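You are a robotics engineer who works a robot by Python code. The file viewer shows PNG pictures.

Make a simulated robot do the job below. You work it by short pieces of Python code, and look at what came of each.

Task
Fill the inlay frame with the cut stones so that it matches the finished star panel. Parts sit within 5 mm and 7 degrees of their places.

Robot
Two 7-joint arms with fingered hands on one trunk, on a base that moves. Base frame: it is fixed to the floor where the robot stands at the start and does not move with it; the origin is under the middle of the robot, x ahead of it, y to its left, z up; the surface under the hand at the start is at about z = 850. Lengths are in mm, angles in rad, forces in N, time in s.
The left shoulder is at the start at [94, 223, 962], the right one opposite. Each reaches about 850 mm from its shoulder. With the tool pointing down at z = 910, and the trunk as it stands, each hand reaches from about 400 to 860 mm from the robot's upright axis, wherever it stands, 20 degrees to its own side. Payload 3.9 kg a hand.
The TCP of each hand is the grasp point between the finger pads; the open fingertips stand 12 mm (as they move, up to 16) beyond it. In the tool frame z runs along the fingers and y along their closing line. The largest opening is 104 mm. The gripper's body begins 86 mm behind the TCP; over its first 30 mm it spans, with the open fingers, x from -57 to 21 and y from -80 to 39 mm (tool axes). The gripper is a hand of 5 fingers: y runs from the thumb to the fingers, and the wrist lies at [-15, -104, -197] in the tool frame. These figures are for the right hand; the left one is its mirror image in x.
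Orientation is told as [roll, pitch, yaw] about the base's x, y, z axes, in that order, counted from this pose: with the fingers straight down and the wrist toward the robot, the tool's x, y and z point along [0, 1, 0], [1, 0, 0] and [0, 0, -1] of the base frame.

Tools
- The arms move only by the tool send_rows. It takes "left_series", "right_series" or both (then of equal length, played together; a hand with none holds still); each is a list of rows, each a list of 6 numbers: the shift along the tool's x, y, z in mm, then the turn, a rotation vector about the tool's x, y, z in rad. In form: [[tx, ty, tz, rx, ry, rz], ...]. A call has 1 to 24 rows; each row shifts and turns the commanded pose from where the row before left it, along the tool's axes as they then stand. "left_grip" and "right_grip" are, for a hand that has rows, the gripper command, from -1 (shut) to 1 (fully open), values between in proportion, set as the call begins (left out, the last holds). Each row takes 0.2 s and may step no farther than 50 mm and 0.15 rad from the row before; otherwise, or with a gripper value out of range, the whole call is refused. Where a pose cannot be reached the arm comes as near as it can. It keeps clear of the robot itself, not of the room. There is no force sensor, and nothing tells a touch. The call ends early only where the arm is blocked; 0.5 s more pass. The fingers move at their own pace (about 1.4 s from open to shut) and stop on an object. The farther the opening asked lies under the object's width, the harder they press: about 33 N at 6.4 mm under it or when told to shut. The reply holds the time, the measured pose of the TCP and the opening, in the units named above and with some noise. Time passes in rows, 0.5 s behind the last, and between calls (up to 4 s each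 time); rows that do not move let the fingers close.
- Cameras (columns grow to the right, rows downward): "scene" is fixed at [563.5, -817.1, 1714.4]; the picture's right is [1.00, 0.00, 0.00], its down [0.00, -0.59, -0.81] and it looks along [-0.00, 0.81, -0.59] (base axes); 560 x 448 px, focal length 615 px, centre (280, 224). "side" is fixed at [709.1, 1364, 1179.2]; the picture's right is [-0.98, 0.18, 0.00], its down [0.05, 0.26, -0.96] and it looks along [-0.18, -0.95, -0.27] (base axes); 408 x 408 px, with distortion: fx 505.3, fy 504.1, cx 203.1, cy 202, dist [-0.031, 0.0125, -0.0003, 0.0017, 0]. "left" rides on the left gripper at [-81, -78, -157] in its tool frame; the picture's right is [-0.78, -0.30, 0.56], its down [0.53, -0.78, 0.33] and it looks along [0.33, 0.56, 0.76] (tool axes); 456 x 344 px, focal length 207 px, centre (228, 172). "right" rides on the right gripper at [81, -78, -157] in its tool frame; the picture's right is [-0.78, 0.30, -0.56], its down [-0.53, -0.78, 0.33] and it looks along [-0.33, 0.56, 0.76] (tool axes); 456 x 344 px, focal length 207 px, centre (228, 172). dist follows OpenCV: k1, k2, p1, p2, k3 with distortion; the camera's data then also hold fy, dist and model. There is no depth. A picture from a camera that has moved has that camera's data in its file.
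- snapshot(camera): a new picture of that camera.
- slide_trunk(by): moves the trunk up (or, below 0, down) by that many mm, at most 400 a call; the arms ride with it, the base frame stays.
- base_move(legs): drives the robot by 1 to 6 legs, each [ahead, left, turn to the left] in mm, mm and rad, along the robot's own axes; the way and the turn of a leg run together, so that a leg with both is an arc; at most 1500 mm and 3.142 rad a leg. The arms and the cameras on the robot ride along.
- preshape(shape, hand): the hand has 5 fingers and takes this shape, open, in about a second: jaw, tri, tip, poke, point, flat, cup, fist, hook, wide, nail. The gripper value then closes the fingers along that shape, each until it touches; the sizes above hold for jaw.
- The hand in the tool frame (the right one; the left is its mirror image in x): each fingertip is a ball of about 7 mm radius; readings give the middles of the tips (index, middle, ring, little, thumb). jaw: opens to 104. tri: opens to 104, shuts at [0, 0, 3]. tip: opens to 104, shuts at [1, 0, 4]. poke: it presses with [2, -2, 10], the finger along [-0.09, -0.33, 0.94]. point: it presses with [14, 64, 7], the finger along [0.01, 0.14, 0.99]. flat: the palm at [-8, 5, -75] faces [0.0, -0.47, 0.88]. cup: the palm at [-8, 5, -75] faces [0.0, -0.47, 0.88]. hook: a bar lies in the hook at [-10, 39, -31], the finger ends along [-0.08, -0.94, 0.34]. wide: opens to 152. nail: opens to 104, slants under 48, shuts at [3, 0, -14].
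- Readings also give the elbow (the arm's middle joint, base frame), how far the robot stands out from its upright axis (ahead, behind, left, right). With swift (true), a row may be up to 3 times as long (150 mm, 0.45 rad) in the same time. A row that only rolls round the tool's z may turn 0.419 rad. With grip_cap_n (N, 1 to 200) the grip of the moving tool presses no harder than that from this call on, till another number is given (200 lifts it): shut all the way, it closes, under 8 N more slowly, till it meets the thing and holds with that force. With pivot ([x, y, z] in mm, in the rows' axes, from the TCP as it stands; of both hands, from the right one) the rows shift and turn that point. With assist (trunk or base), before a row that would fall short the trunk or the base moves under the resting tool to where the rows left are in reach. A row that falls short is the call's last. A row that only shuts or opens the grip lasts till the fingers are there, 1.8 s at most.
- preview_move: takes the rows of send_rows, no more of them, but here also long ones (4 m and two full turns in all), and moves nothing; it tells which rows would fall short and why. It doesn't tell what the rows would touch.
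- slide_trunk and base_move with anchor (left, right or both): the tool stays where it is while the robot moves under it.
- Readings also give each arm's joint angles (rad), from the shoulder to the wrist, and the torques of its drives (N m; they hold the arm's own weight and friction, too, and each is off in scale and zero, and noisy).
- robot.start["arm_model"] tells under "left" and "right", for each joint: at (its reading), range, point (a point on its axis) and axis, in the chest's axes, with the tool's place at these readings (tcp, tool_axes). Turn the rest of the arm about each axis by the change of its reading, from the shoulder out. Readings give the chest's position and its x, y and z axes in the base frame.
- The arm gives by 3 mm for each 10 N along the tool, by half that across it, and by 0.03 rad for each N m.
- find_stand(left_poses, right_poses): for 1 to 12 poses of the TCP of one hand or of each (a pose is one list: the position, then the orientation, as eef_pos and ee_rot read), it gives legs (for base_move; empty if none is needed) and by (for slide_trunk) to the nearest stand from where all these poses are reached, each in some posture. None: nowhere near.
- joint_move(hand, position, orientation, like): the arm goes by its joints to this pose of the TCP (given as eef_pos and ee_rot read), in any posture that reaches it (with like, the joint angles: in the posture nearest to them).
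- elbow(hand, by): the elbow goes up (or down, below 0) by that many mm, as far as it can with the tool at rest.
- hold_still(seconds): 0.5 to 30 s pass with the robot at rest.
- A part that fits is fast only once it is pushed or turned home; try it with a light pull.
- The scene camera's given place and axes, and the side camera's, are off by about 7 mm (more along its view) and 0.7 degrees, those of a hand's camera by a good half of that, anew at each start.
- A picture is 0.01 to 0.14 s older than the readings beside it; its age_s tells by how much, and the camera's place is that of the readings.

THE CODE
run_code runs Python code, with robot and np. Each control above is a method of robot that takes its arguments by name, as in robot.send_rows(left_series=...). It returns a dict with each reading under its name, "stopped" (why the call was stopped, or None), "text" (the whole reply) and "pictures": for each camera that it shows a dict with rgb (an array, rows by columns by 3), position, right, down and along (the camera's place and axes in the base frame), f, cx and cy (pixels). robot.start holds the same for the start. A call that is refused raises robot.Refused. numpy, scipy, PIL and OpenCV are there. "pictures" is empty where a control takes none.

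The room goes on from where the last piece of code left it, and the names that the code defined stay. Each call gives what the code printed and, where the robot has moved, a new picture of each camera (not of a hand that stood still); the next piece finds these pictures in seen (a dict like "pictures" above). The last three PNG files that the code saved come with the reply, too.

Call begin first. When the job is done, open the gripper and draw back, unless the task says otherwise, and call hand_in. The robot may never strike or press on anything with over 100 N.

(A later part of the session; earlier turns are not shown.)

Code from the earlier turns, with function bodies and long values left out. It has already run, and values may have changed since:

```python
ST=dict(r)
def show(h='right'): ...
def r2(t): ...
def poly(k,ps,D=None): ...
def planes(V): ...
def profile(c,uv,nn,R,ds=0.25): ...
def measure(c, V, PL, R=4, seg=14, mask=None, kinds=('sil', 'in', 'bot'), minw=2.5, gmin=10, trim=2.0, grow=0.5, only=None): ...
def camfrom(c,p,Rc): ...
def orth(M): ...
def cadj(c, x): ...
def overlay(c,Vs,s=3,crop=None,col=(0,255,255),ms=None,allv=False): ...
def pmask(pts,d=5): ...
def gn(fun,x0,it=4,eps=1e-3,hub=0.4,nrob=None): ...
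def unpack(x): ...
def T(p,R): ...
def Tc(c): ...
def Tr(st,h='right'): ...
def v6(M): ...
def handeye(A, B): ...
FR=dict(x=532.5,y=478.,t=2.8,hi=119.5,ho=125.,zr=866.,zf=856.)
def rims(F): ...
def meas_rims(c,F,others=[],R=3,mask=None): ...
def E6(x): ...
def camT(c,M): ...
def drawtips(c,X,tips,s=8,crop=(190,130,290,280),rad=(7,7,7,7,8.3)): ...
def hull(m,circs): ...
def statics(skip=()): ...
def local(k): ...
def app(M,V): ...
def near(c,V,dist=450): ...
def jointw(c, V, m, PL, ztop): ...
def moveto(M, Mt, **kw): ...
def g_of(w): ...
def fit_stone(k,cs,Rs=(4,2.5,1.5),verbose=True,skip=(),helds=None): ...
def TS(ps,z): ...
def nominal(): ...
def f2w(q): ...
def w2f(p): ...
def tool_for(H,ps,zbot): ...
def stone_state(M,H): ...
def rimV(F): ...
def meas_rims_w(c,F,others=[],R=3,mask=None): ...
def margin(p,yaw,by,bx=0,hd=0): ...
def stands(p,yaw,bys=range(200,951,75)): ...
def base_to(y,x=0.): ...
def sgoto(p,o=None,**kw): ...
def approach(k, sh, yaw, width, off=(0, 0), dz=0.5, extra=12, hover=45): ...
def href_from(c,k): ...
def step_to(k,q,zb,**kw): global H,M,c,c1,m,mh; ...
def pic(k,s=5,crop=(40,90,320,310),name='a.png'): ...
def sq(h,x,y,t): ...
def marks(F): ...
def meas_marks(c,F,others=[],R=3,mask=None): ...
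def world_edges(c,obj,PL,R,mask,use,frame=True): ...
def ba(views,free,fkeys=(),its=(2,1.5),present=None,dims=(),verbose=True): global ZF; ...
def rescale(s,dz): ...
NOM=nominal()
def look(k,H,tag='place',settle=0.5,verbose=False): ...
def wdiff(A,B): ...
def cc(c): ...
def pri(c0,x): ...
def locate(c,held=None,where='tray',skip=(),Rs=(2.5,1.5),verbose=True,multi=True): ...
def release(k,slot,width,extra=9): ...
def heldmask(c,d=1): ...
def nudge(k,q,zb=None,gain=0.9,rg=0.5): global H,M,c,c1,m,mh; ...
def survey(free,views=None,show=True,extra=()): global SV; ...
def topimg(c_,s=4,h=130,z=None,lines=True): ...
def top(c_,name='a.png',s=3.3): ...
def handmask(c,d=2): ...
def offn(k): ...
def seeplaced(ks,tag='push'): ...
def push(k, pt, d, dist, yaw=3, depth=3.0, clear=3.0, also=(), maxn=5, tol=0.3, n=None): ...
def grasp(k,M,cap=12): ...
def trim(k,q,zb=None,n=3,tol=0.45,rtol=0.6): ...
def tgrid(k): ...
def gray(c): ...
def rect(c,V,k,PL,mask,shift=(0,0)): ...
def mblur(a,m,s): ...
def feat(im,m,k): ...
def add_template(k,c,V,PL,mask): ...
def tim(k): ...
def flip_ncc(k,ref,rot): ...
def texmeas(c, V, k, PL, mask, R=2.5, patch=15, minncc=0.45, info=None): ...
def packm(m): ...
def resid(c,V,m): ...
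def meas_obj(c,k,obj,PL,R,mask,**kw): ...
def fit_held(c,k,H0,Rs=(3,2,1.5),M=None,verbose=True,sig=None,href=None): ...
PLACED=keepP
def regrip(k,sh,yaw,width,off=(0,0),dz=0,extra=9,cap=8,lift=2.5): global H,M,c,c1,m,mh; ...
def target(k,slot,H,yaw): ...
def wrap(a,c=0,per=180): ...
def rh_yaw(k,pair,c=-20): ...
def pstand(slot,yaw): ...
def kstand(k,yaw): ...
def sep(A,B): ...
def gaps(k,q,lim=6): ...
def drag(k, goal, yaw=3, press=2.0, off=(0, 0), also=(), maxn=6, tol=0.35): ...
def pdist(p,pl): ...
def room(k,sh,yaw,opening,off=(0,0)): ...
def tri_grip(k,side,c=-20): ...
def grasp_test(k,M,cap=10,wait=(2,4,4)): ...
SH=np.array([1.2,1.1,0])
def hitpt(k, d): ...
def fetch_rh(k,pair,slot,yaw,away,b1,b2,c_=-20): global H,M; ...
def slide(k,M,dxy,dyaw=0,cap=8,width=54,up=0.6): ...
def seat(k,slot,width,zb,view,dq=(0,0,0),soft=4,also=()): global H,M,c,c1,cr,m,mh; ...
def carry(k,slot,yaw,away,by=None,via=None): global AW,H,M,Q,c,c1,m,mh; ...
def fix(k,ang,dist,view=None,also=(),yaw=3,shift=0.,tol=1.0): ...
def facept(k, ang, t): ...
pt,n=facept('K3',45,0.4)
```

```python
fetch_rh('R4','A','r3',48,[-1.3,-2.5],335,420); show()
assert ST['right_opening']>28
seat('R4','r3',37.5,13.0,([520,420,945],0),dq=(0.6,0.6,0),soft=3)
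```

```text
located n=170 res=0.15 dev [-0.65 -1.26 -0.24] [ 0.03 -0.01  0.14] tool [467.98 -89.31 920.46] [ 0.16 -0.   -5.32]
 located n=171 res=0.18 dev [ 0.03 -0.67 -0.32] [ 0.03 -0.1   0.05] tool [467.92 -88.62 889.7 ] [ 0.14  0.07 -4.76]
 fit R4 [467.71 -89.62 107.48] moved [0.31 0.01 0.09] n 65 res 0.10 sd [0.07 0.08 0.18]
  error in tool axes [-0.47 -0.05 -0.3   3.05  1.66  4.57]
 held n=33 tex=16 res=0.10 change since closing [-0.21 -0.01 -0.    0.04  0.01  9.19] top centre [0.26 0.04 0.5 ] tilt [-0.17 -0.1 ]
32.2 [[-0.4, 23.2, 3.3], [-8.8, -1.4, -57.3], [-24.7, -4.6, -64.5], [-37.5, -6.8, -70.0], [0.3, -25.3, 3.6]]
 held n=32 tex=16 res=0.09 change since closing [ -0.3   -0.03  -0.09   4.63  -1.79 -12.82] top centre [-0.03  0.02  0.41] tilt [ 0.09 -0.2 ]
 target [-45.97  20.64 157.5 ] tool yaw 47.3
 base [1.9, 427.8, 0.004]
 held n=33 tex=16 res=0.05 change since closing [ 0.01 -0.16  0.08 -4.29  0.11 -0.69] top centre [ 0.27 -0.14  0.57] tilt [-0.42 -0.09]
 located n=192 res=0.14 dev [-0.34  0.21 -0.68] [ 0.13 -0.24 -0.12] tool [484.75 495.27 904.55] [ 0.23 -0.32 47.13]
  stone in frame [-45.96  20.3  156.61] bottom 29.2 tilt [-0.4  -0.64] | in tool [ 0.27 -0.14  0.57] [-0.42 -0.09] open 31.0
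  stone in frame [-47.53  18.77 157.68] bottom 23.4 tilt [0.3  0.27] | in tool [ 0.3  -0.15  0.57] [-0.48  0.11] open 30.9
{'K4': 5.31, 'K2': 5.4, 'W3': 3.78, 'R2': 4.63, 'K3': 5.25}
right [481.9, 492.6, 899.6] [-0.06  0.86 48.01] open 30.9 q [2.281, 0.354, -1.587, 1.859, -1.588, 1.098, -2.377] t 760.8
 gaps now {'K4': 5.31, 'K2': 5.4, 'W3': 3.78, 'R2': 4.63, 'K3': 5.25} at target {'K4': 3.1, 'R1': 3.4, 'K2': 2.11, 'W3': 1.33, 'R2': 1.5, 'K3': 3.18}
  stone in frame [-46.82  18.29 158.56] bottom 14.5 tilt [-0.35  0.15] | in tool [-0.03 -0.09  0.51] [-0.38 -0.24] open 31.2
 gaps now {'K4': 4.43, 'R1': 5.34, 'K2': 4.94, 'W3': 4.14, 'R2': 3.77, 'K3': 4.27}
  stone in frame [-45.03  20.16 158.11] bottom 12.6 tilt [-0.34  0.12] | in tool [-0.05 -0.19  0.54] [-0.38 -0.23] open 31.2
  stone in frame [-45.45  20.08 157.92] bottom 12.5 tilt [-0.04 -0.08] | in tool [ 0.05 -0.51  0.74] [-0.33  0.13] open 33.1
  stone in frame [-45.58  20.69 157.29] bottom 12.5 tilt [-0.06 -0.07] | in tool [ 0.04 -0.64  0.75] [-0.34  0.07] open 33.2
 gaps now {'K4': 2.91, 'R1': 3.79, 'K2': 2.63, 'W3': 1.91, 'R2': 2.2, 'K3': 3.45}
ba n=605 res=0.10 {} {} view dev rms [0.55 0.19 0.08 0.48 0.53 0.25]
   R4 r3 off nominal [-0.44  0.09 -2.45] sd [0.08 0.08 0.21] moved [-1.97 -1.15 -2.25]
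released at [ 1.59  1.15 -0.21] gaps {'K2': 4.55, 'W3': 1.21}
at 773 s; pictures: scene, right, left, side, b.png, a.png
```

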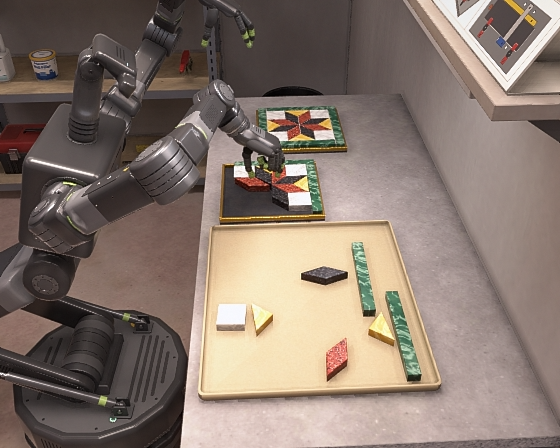

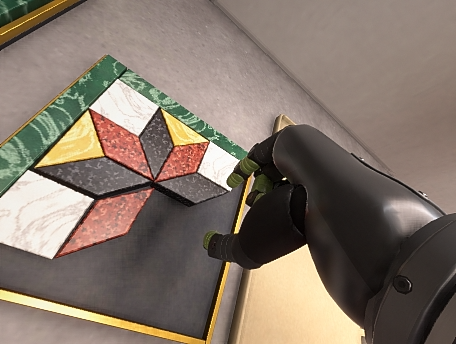

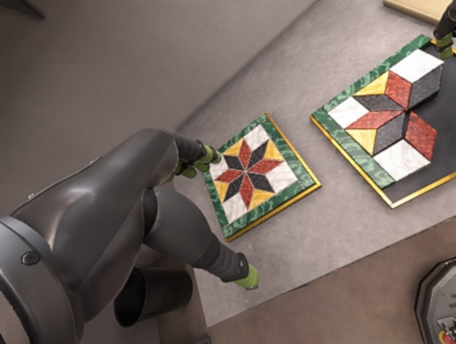

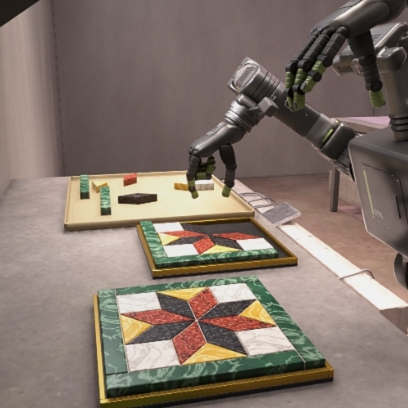

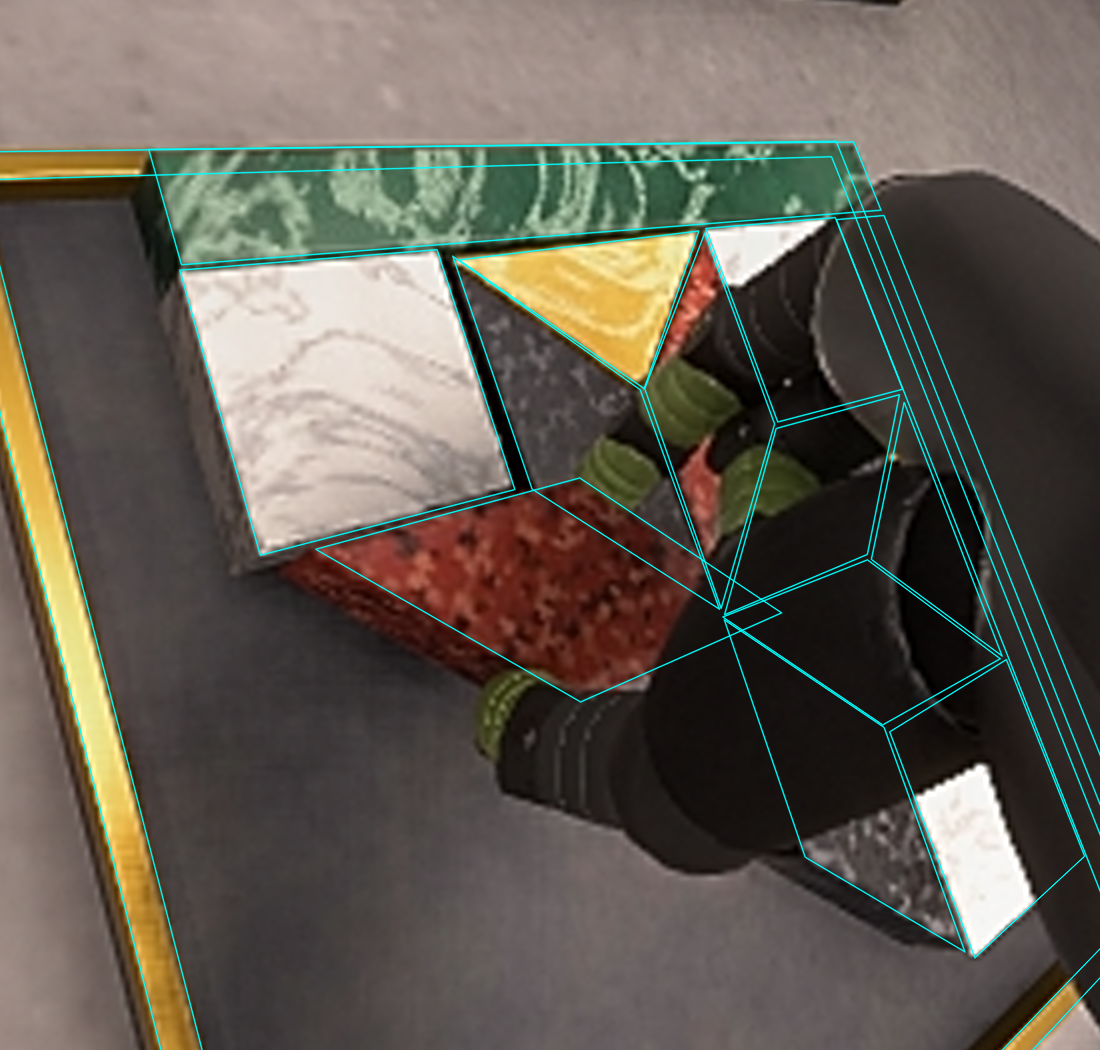

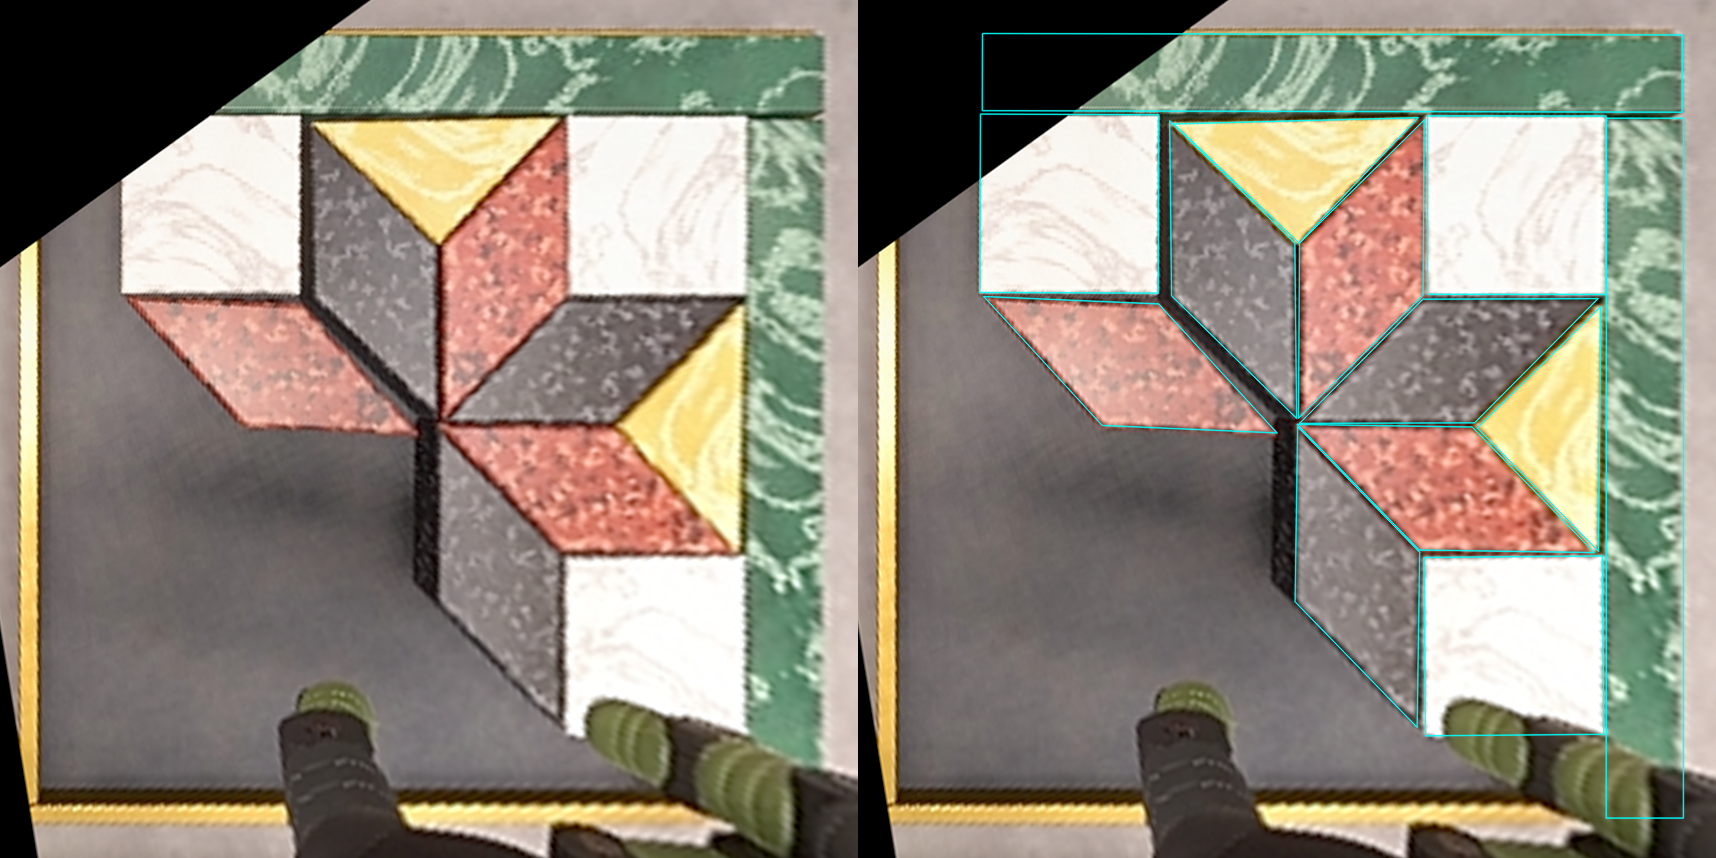

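```python
pt,n=facept('R4',90,0.35); print(pt,n)
push('R4',pt,r2(62)@[1,0],1.7,yaw=10,n=n,depth=2.0,tol=0.6)
survey(['R4','W3'],[([520,420,945],0)]); print(gaps('R4',w2f(PLACED['R4'])))
```

```text
[-37.62   0.43] [0.04 1.  ]
   {'R4': array([-0.33, -0.01, -2.34])}
   {'R4': array([-0.4 , -0.07, -2.32])}
   finger error [ 0.2  -0.81  0.72]
   {'R4': array([-0.33,  0.39, -2.16])}
   moved 0.35 finger 0.08
   {'R4': array([-0.18,  1.13, -1.29])}
   moved 1.07 finger 1.33
   {'R4': array([-0.11,  1.7 , -0.74])}
   moved 1.61 finger 2.07
ba n=691 res=0.11 {} {} view dev rms [0.33 0.12 0.83 0.21 0.55 0.08]
   R4 r3 off nominal [-0.22  1.86 -0.73] sd [0.08 0.08 0.21] moved [-0.11  0.15  0.  ]
   W3 sNW off nominal [ 0.51  1.73 -0.18] sd [0.07 0.07 0.17] moved [-0.06 -0.02  0.03]
{'K4': 4.4, 'R1': 5.65, 'K2': 3.36, 'W3': 0.76, 'R2': 3.42, 'K3': 5.44}
at 787 s; pictures: scene, right, side, a.png
```

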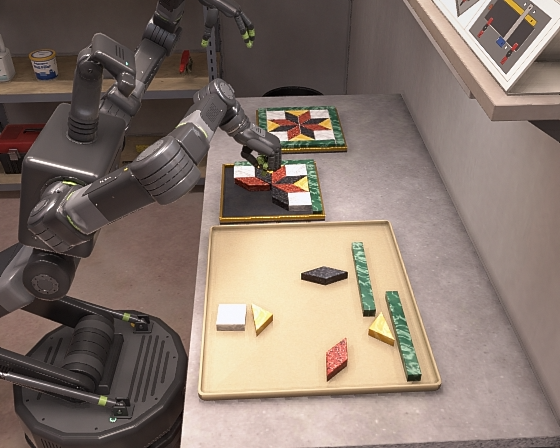

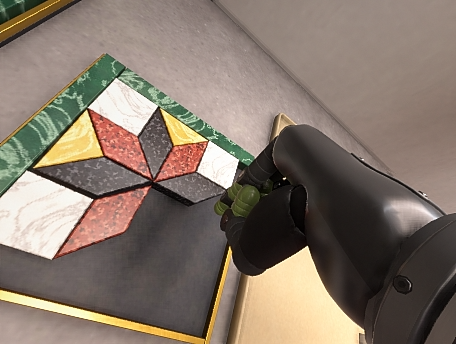

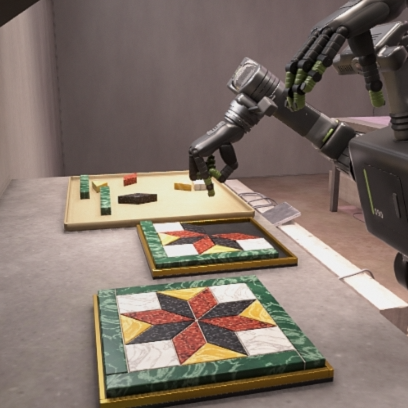

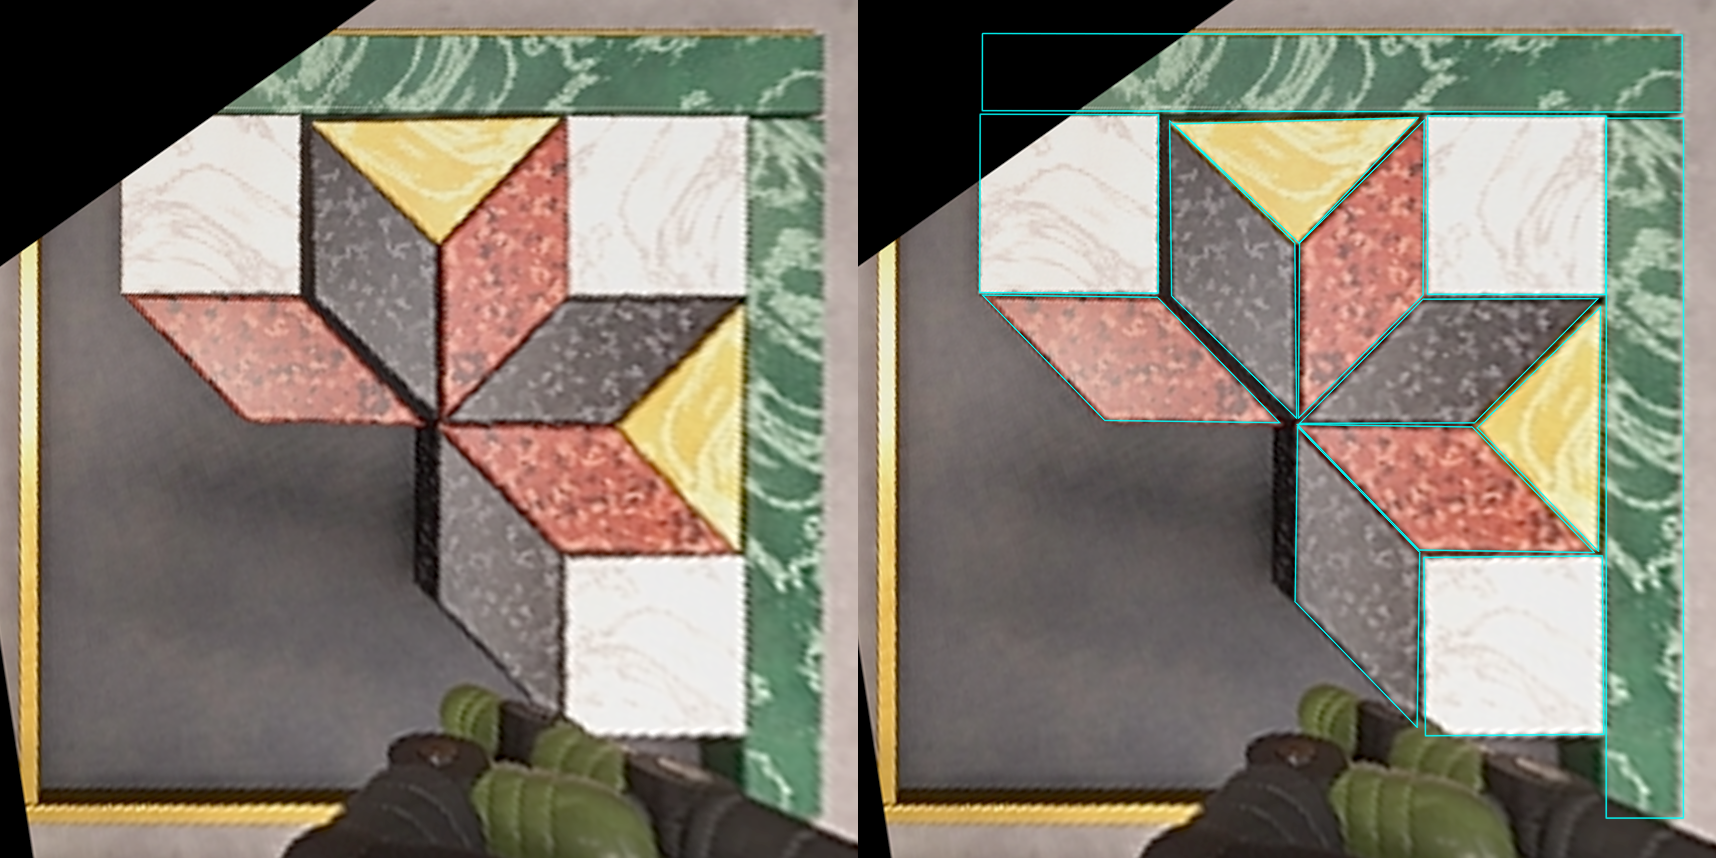

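```python
print(rh_yaw('K1','B',-20), room('K1','tip',rh_yaw('K1','B',-20),49))
print(kstand('K1',-66)); print(pstand('r4',-42))
print(ST['robot x, y, heading'])
```

```text
-65.89880555034634 {'thumb': ('G2', 72.3, 'self', 5.5, [636.0, 174.0]), 'nail': ('G2', 77.0, 'self', 13.7, [634.0, 179.0]), 'index': ('G2', 48.5, 'self', 5.4, [663.0, 115.0])}
{0: -0.24, 75: -0.11, 150: 0.2, 225: 0.32, 300: 0.33, 375: 0.36, 450: 0.36, 525: 0.41, 600: 0.47, 675: 0.54}
{375: 0.24, 450: 0.38, 525: 0.36, 600: 0.35, 675: 0.35, 750: 0.3, 825: 0.32}
[1.9, 427.7, 0.004]
at 787 s; pictures: none, as the robot has not moved
```

```python
fetch_rh('K1','B','r4',-42,(-1.5,-2.5),500,500)
```

```text
base [0.2, 494.5, 0.0]
 located n=141 res=0.14 dev [ 0.53  0.78 -0.78] [-0.56 -0.36 -0.21] tool [650.47 144.22 919.18] [ -0.39  -0.22 -65.81]
 located n=175 res=0.18 dev [ 0.13  0.99 -0.99] [-0.39 -0.42 -0.26] tool [649.53 143.9  890.64] [  0.17   0.07 -65.83]
 fit K1 [649.39 143.9  181.66] moved [-0.25 -0.02  0.06] n 61 res 0.14 sd [0.08 0.08 0.23]
  error in tool axes [ 0.93 -0.15  0.59  1.25  1.25  0.34]
  error in tool axes [ 0.5   0.64 -0.35 -7.75 -1.28  0.55]
  error in tool axes [ 0.74  0.2  -0.24  1.12  0.19 -0.09]
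 held n=36 tex=16 res=0.13 change since closing [ 0.07 -0.21 -0.    0.05  0.03 12.21] top centre [-0.67 -0.41  0.44] tilt [-0.06 -0.01]
31.3 [[-0.5, 23.7, 4.1], [-7.6, -2.3, -57.3], [-25.9, -3.7, -65.9], [-37.4, -5.8, -71.3], [0.4, -24.3, 3.1]]
 held n=37 tex=16 res=0.15 change since closing [ 0.1  -0.17 -0.07  5.86  0.75 -2.7 ] top centre [-0.58 -0.56  0.37] tilt [0.28 0.03]
 target [ -45.97  -18.44 -157.5 ] tool yaw -41.7
 held n=36 tex=16 res=0.07 change since closing [ -0.17  -0.12  -0.08   2.13 -15.15 -14.22] top centre [-0.81 -0.52  0.35] tilt [ 0.05 -0.88]
 located n=360 res=0.11 dev [-0.5  -0.32 -0.71] [-0.1   0.09  0.41] tool [484.81 454.2  904.96] [ -0.23  -0.47 -41.78]
  stone in frame [ -48.54  -21.04 -156.96] bottom 29.8 tilt [0.43 1.11] | in tool [-0.81 -0.52  0.35] [ 0.05 -0.88] open 31.4
  stone in frame [ -46.97  -20.81 -157.84] bottom 22.8 tilt [-0.05 -0.2 ] | in tool [-0.7  -0.51  0.37] [ 0.02 -0.89] open 31.4
{'K4': 4.2, 'R1': 5.78, 'R2': 5.92, 'K3': 4.61, 'R4': 4.37}
at 812 s; pictures: scene, right, left, side, a.png, b.png
```

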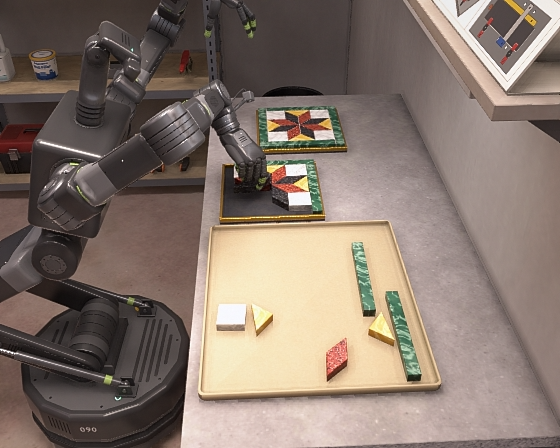

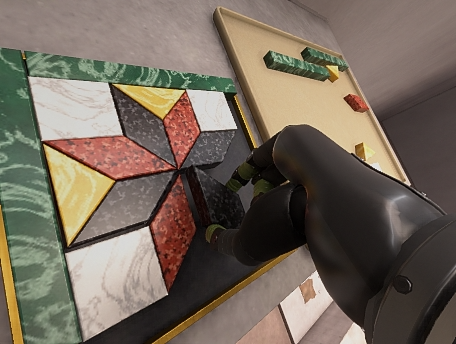

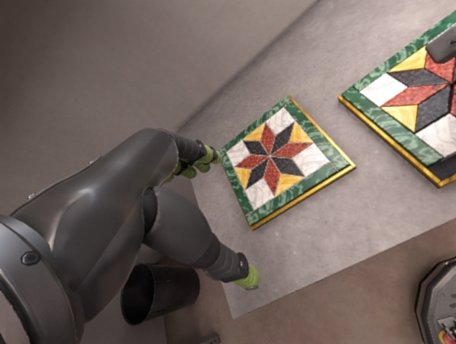

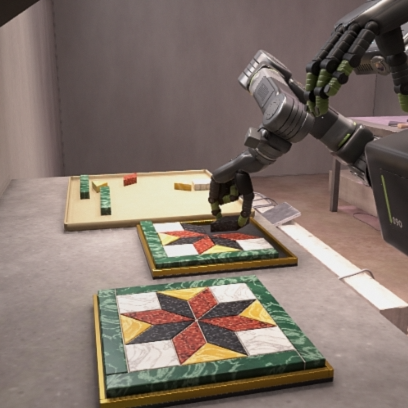

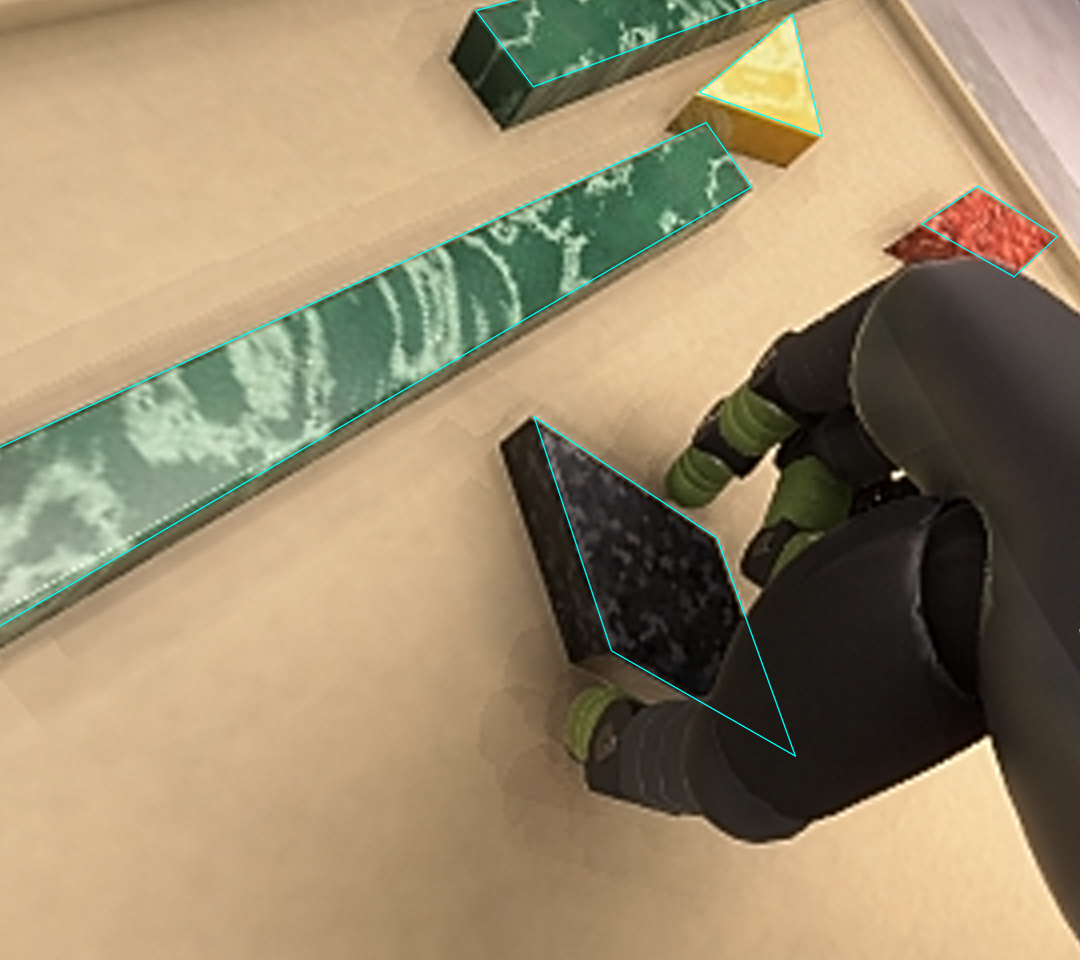

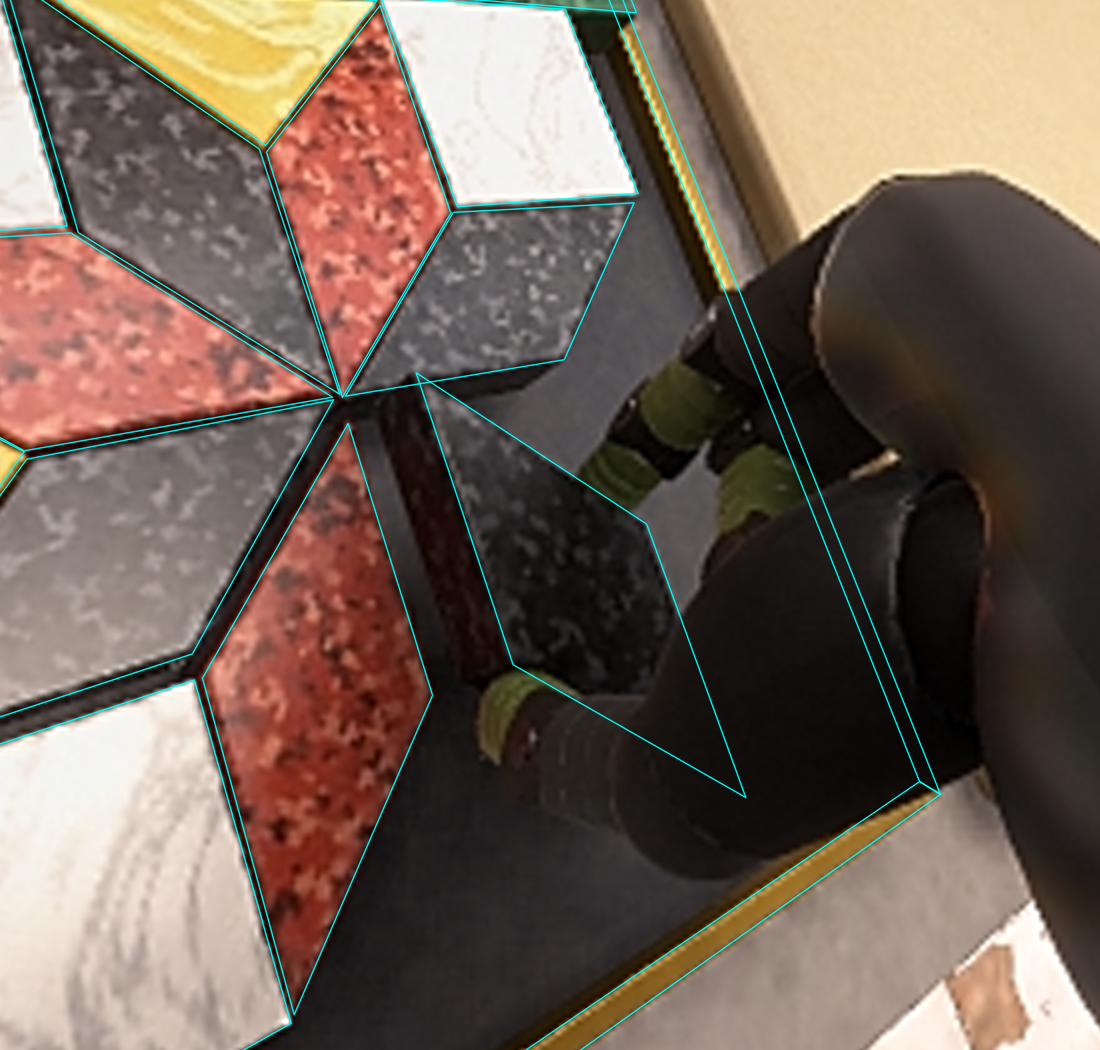

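```python
seat('K1','r4',37.5,13,([520,420,945],0),dq=(0.5,-0.3,0))
```

```text
gaps now {'K4': 4.2, 'R1': 5.78, 'R2': 5.92, 'K3': 4.61, 'R4': 4.37} at target {'K4': 1.83, 'R1': 3.48, 'K2': 4.48, 'R2': 3.29, 'K3': 3.25, 'R4': 2.04}
  stone in frame [ -47.57  -20.49 -157.91] bottom 12.8 tilt [-0.14 -0.24] | in tool [-0.49 -0.5   0.38] [-0.06 -0.72] open 31.4
 gaps now {'K4': 3.95, 'R1': 5.53, 'K3': 5.19, 'R4': 4.11}
  stone in frame [ -45.42  -19.03 -158.07] bottom 12.2 tilt [-0.01  0.44] | in tool [-0.51 -0.5   0.42] [-0.15 -0.84] open 31.4
  stone in frame [ -45.08  -19.02 -156.54] bottom 12.7 tilt [0.57 0.53] | in tool [-0.16 -0.32  0.57] [ 0.22 -1.31] open 31.5
  stone in frame [ -44.97  -18.91 -156.99] bottom 12.2 tilt [-0.15 -0.17] | in tool [-0.17 -0.34  0.63] [ 0.26 -0.91] open 31.5
 gaps now {'K4': 1.59, 'R1': 3.16, 'K2': 4.09, 'R2': 2.9, 'K3': 2.92, 'R4': 1.83}
ba n=775 res=0.09 {} {} view dev rms [0.35 0.19 0.49 0.4  1.05 0.33]
   K1 r4 off nominal [ 2.32  1.9  -2.54] sd [0.08 0.08 0.24] moved [ 0.07  1.28 -3.04]
released at [2.19 0.63 0.51] gaps {'K4': 2.85, 'R1': 4.43, 'K2': 4.37, 'R2': 2.92, 'K3': 1.82, 'R4': 1.24}
at 824 s; pictures: scene, right, side, a.png
```

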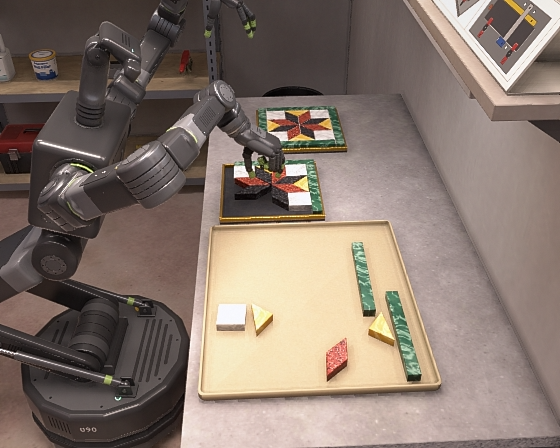

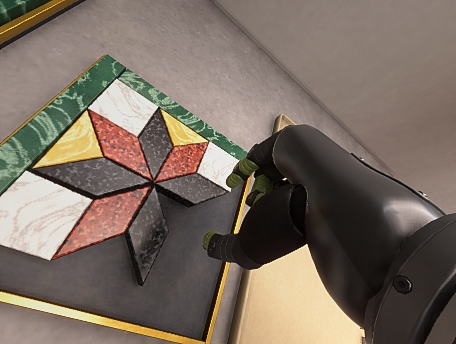

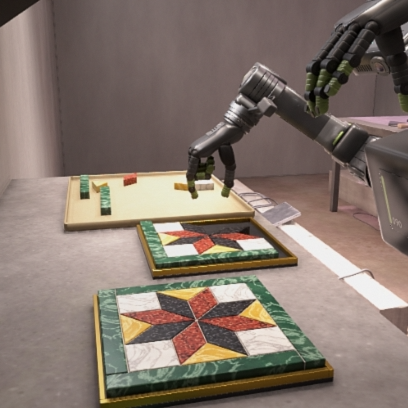

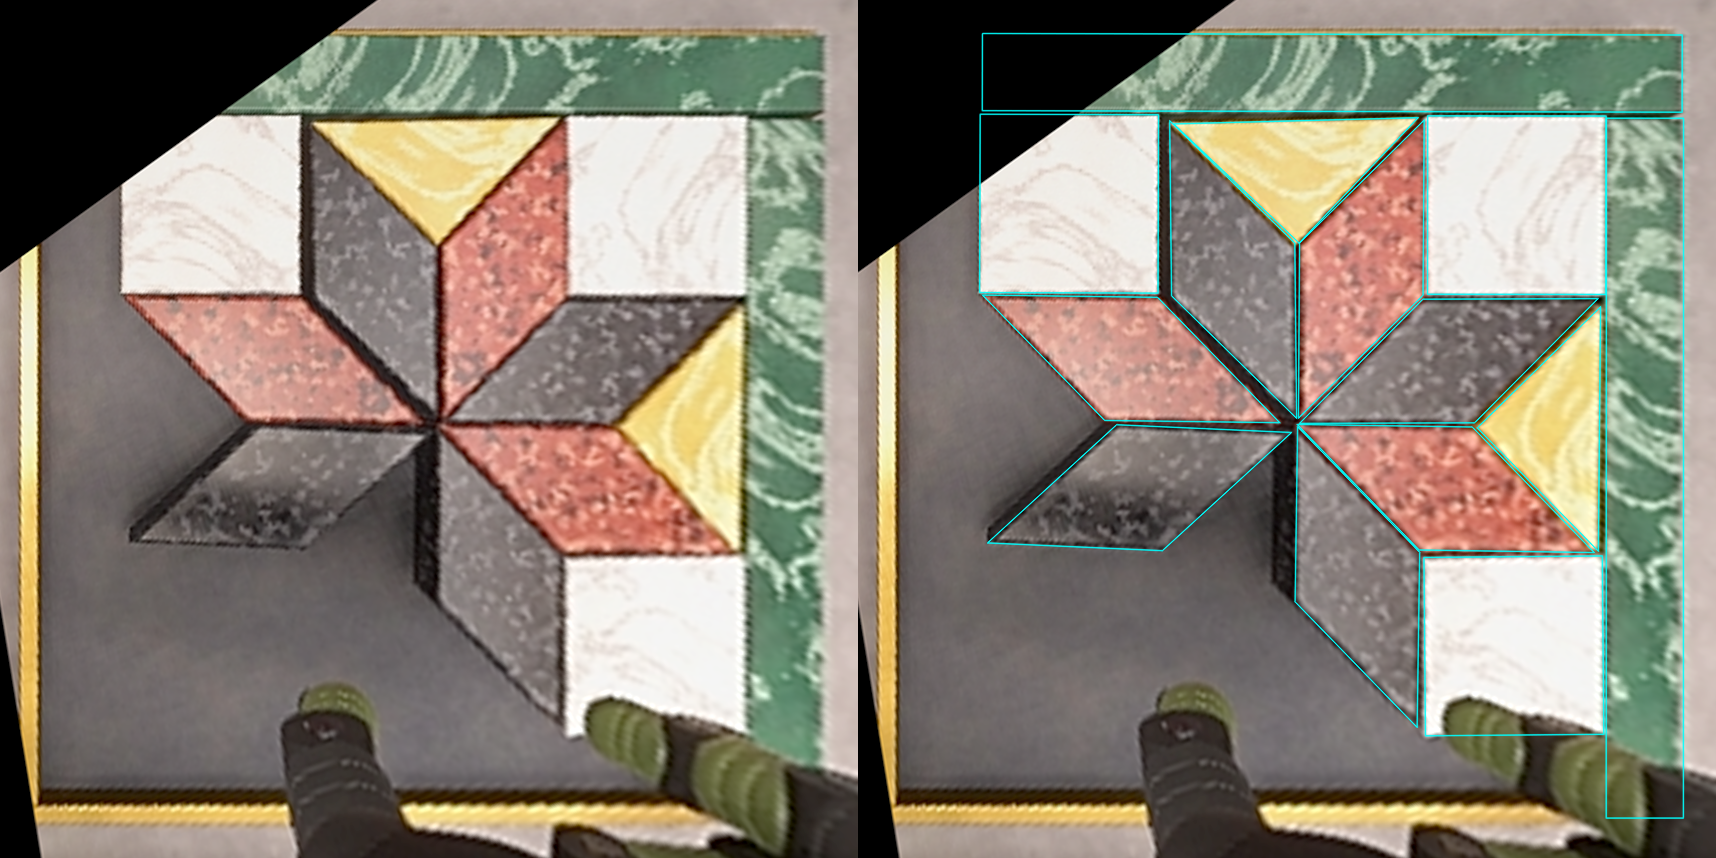

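```python
pt,n=facept('K1',135,0.5); print(pt,n)
fc=pt-n*10.3; print({m_:round(pdist(fc,poly(m_[0],w2f(v)))-7.3,1) for m_,v in PLACED.items() if pdist(fc,poly(m_[0],w2f(v)))<25})
push('K1',pt,n,0.9,yaw=3,n=n,depth=2.0,tol=0.35)
survey(['K1','R4'],[([520,420,945],0)]); print(gaps('K1',w2f(PLACED['K1'])))
```

```text
[-18.34 -18.81] [-0.68  0.74]
{'K3': np.float64(6.8), 'K1': np.float64(3.0)}
   {'K1': array([ 2.36,  1.9 , -2.72])}
   {'K1': array([ 2.43,  1.81, -2.6 ])}
   finger error [-0.64 -0.31  0.61]
   {'K1': array([ 2.43,  1.79, -2.48])}
   moved -0.13 finger -0.93
   {'K1': array([ 2.35,  1.91, -2.19])}
   moved 0.01 finger 0.21
   {'K1': array([ 1.71,  2.49, -1.49])}
   moved 0.87 finger 1.49
ba n=747 res=0.10 {} {} view dev rms [0.29 0.25 0.27 0.73 0.14 0.15]
   K1 r4 off nominal [ 1.59  2.56 -1.67] sd [0.08 0.08 0.21] moved [-0.12  0.06 -0.19]
   R4 r3 off nominal [-0.25  2.01 -0.51] sd [0.08 0.08 0.22] moved [-0.04  0.16  0.23]
{'K4': 1.49, 'R1': 3.07, 'K2': 3.88, 'R2': 2.69, 'K3': 2.83, 'R4': 0.84}
at 838 s; pictures: scene, right, side, a.png
```

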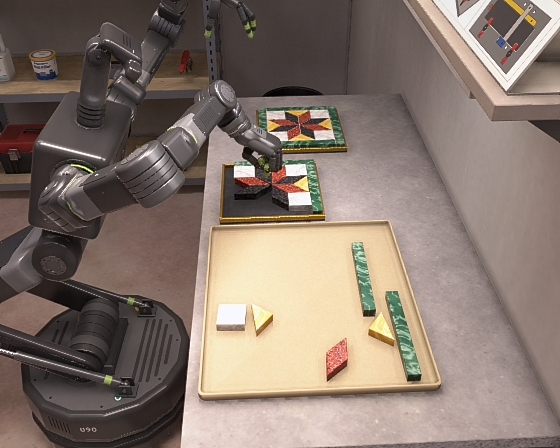

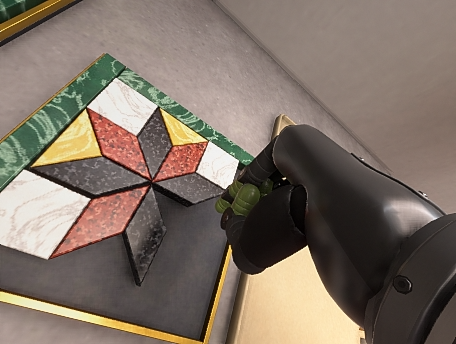

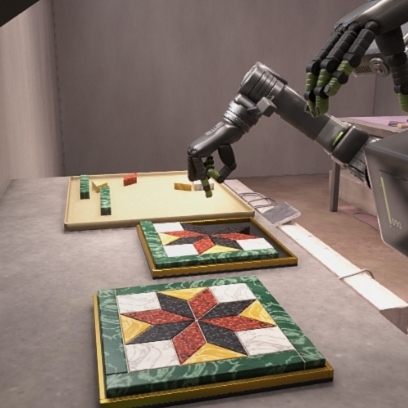

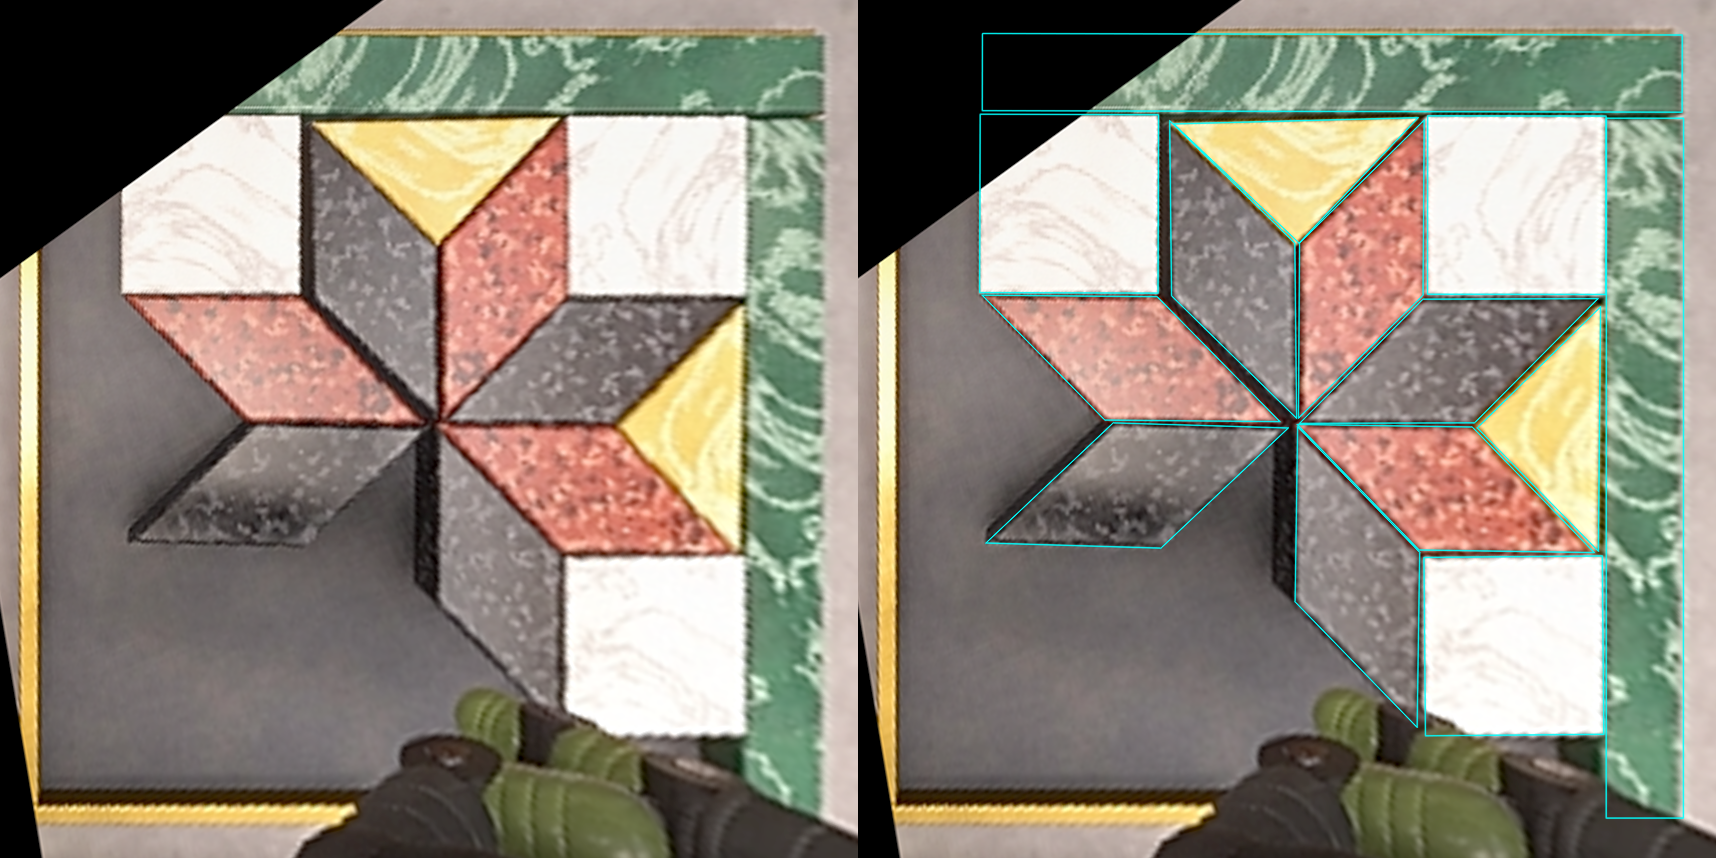

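```python
def lanes():
    print('W lane',{k:round(float(poly(k[0],w2f(v))[:,0].min()+FR['hi']),1) for k,v in PLACED.items() if poly(k[0],w2f(v))[:,0].min()<-80})
    print('S lane',{k:round(float(poly(k[0],w2f(v))[:,1].min()+FR['hi']),1) for k,v in PLACED.items() if poly(k[0],w2f(v))[:,1].min()<-80})
lanes()
for s in ['gW','gS','gN','gE','sSW','tW','tS','r5']:
    kind={'g':'G','s':'W','t':'Y','r':'R'}[s[0]]; print(s,NOM[s],poly(kind,NOM[s]).round(1).tolist())
```

```text
W lane {'G3': 27.2, 'W3': 26.4, 'R4': 27.2, 'K1': 28.3}
S lane {'G1': 2.0, 'W4': 26.9, 'K3': 29.5}
gW [-106.88   12.55  270.  ] [[-118.6, -93.5], [-95.2, -93.5], [-95.2, 118.6], [-118.6, 118.6]]
gS [ -12.55 -106.88  360.  ] [[93.5, -118.6], [93.5, -95.2], [-118.6, -95.2], [-118.6, -118.6]]
gN [ 12.55 106.88 180.  ] [[-93.5, 118.6], [-93.5, 95.2], [118.6, 95.2], [118.6, 118.6]]
gE [106.88 -12.55  90.  ] [[118.6, 93.5], [95.2, 93.5], [95.2, -118.6], [118.6, -118.6]]
sSW [-66.7 -66.7 180. ] [[-93.7, -39.7], [-93.7, -93.7], [-39.7, -93.7], [-39.7, -39.7]]
tW [-81.16   0.   360.  ] [[-56.5, 0.0], [-93.5, 37.0], [-93.5, -37.0]]
tS [ -0.   -81.16 450.  ] [[-0.0, -56.5], [-37.0, -93.5], [37.0, -93.5]]
r5 [-19.54 -47.17 247.5 ] [[-38.3, -92.5], [-0.8, -54.9], [-0.8, -1.9], [-38.3, -39.4]]
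at 838 s; pictures: none, as the robot has not moved
```

```python
for pr in 'AB':
    y=rh_yaw('R3',pr,-20); print(pr,y,room('R3','tip',y,49),kstand('R3',y))
print(pstand('r5',-42)); print(pstand('r5',3))
for aw in [(0,0),(-1.9,-4.6),(-1.2,-2.9)]: print(aw,gaps('R3',NOM['r5']+SH+[aw[0],aw[1],0]))
```

```text
A -47.02842264301415 {'thumb': ('Y4', 88.6, 'self', 5.5, [636.0, -59.0]), 'nail': ('Y4', 92.9, 'self', 13.7, [633.0, -54.0]), 'index': ('G4', 90.7, 'self', 5.4, [680.0, -106.0])} {0: 0.45, 75: 0.44, 150: 0.48, 225: 0.52, 300: 0.55, 375: 0.62, 450: 0.68, 525: 0.42, 600: -0.32, 675: -0.26}
B -2.028422643014153 {'thumb': ('Y4', 109.1, 'self', 5.5, [626.0, -81.0]), 'nail': ('Y4', 116.2, 'self', 13.7, [620.0, -81.0]), 'index': ('Y4', 67.7, 'self', 5.4, [690.0, -84.0])} {0: 0.73, 75: 0.73, 150: 0.74, 225: 0.57, 300: 0.35, 375: 0.1, 450: -0.17, 525: -0.31, 600: -0.37, 675: -0.53}
{375: 0.31, 450: 0.4, 525: 0.38, 600: 0.37, 675: 0.34, 750: 0.35, 825: 0.38}
{375: 0.59, 450: 0.55, 525: 0.44, 600: 0.38, 675: 0.38, 750: 0.45, 825: 0.34}
(0, 0) {'K4': 3.23, 'R1': 2.9, 'K2': 4.63, 'R2': 3.42, 'K3': 1.89, 'R4': 4.17, 'K1': 1.02}
(-1.9, -4.6) {'R1': 4.8, 'K3': 3.79, 'K1': 3.07}
(-1.2, -2.9) {'K4': 5.51, 'R1': 4.1, 'K3': 3.09, 'K1': 2.31}
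at 838 s; pictures: none, as the robot has not moved
```

```python
fetch_rh('R3','A','r5',-42,(-1.7,-4.6),440,440)
```

```text
base [2.9, 443.4, -0.006]
 located n=192 res=0.21 dev [ 0.87 -0.82 -0.4 ] [ 0.01 -0.03 -0.05] tool [657.95 -81.62 917.44] [  0.13   0.14 -46.88]
 located n=143 res=0.18 dev [ 0.37  0.22 -0.69] [-0.09 -0.17 -0.15] tool [657.15 -83.04 890.54] [ -0.25  -0.22 -47.39]
 fit R3 [658.67 -82.64 245.55] moved [-0.15 -0.02  0.08] n 67 res 0.15 sd [0.07 0.08 0.19]
  error in tool axes [ 0.36  0.83  0.23  3.73  0.86 -2.09]
  error in tool axes [ 0.09 -0.35 -0.19  4.65  0.62 -1.63]
 held n=35 tex=18 res=0.15 change since closing [-0.38  0.39 -0.    0.05 -0.03 -8.38] top centre [-0.46  0.74  0.39] tilt [-0.26 -0.04]
35.0 [[1.2, 23.9, 4.3], [-8.8, -3.4, -58.8], [-24.7, -5.6, -65.1], [-37.1, -6.5, -70.4], [-0.5, -25.2, 3.3]]
 held n=35 tex=18 res=0.14 change since closing [ 0.03 -0.08 -0.17  5.44 -0.22  3.15] top centre [-0.44  0.68  0.22] tilt [ 0.05 -0.05]
 target [ -18.34  -46.07 -112.5 ] tool yaw -42.4
 held n=35 tex=18 res=0.07 change since closing [ 0.22 -0.1   0.08  0.59  1.42  2.39] top centre [-0.25  0.64  0.47] tilt [-0.23  0.05]
 located n=351 res=0.11 dev [-0.44  0.3  -0.27] [-0.69  0.44  0.88] tool [515.28 427.04 905.01] [  0.23   0.01 -42.52]
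  stone in frame [ -18.22  -50.06 -112.55] bottom 29.8 tilt [-0.35 -0.05] | in tool [-0.25  0.64  0.47] [-0.23  0.05] open 33.8
  stone in frame [ -19.2   -50.92 -112.03] bottom 22.7 tilt [-0.27 -0.  ] | in tool [-0.24  0.65  0.48] [-0.19  0.07] open 33.8
{'R1': 4.21, 'K3': 2.75, 'K1': 3.6}
at 865 s; pictures: scene, right, left, side, a.png, b.png
```

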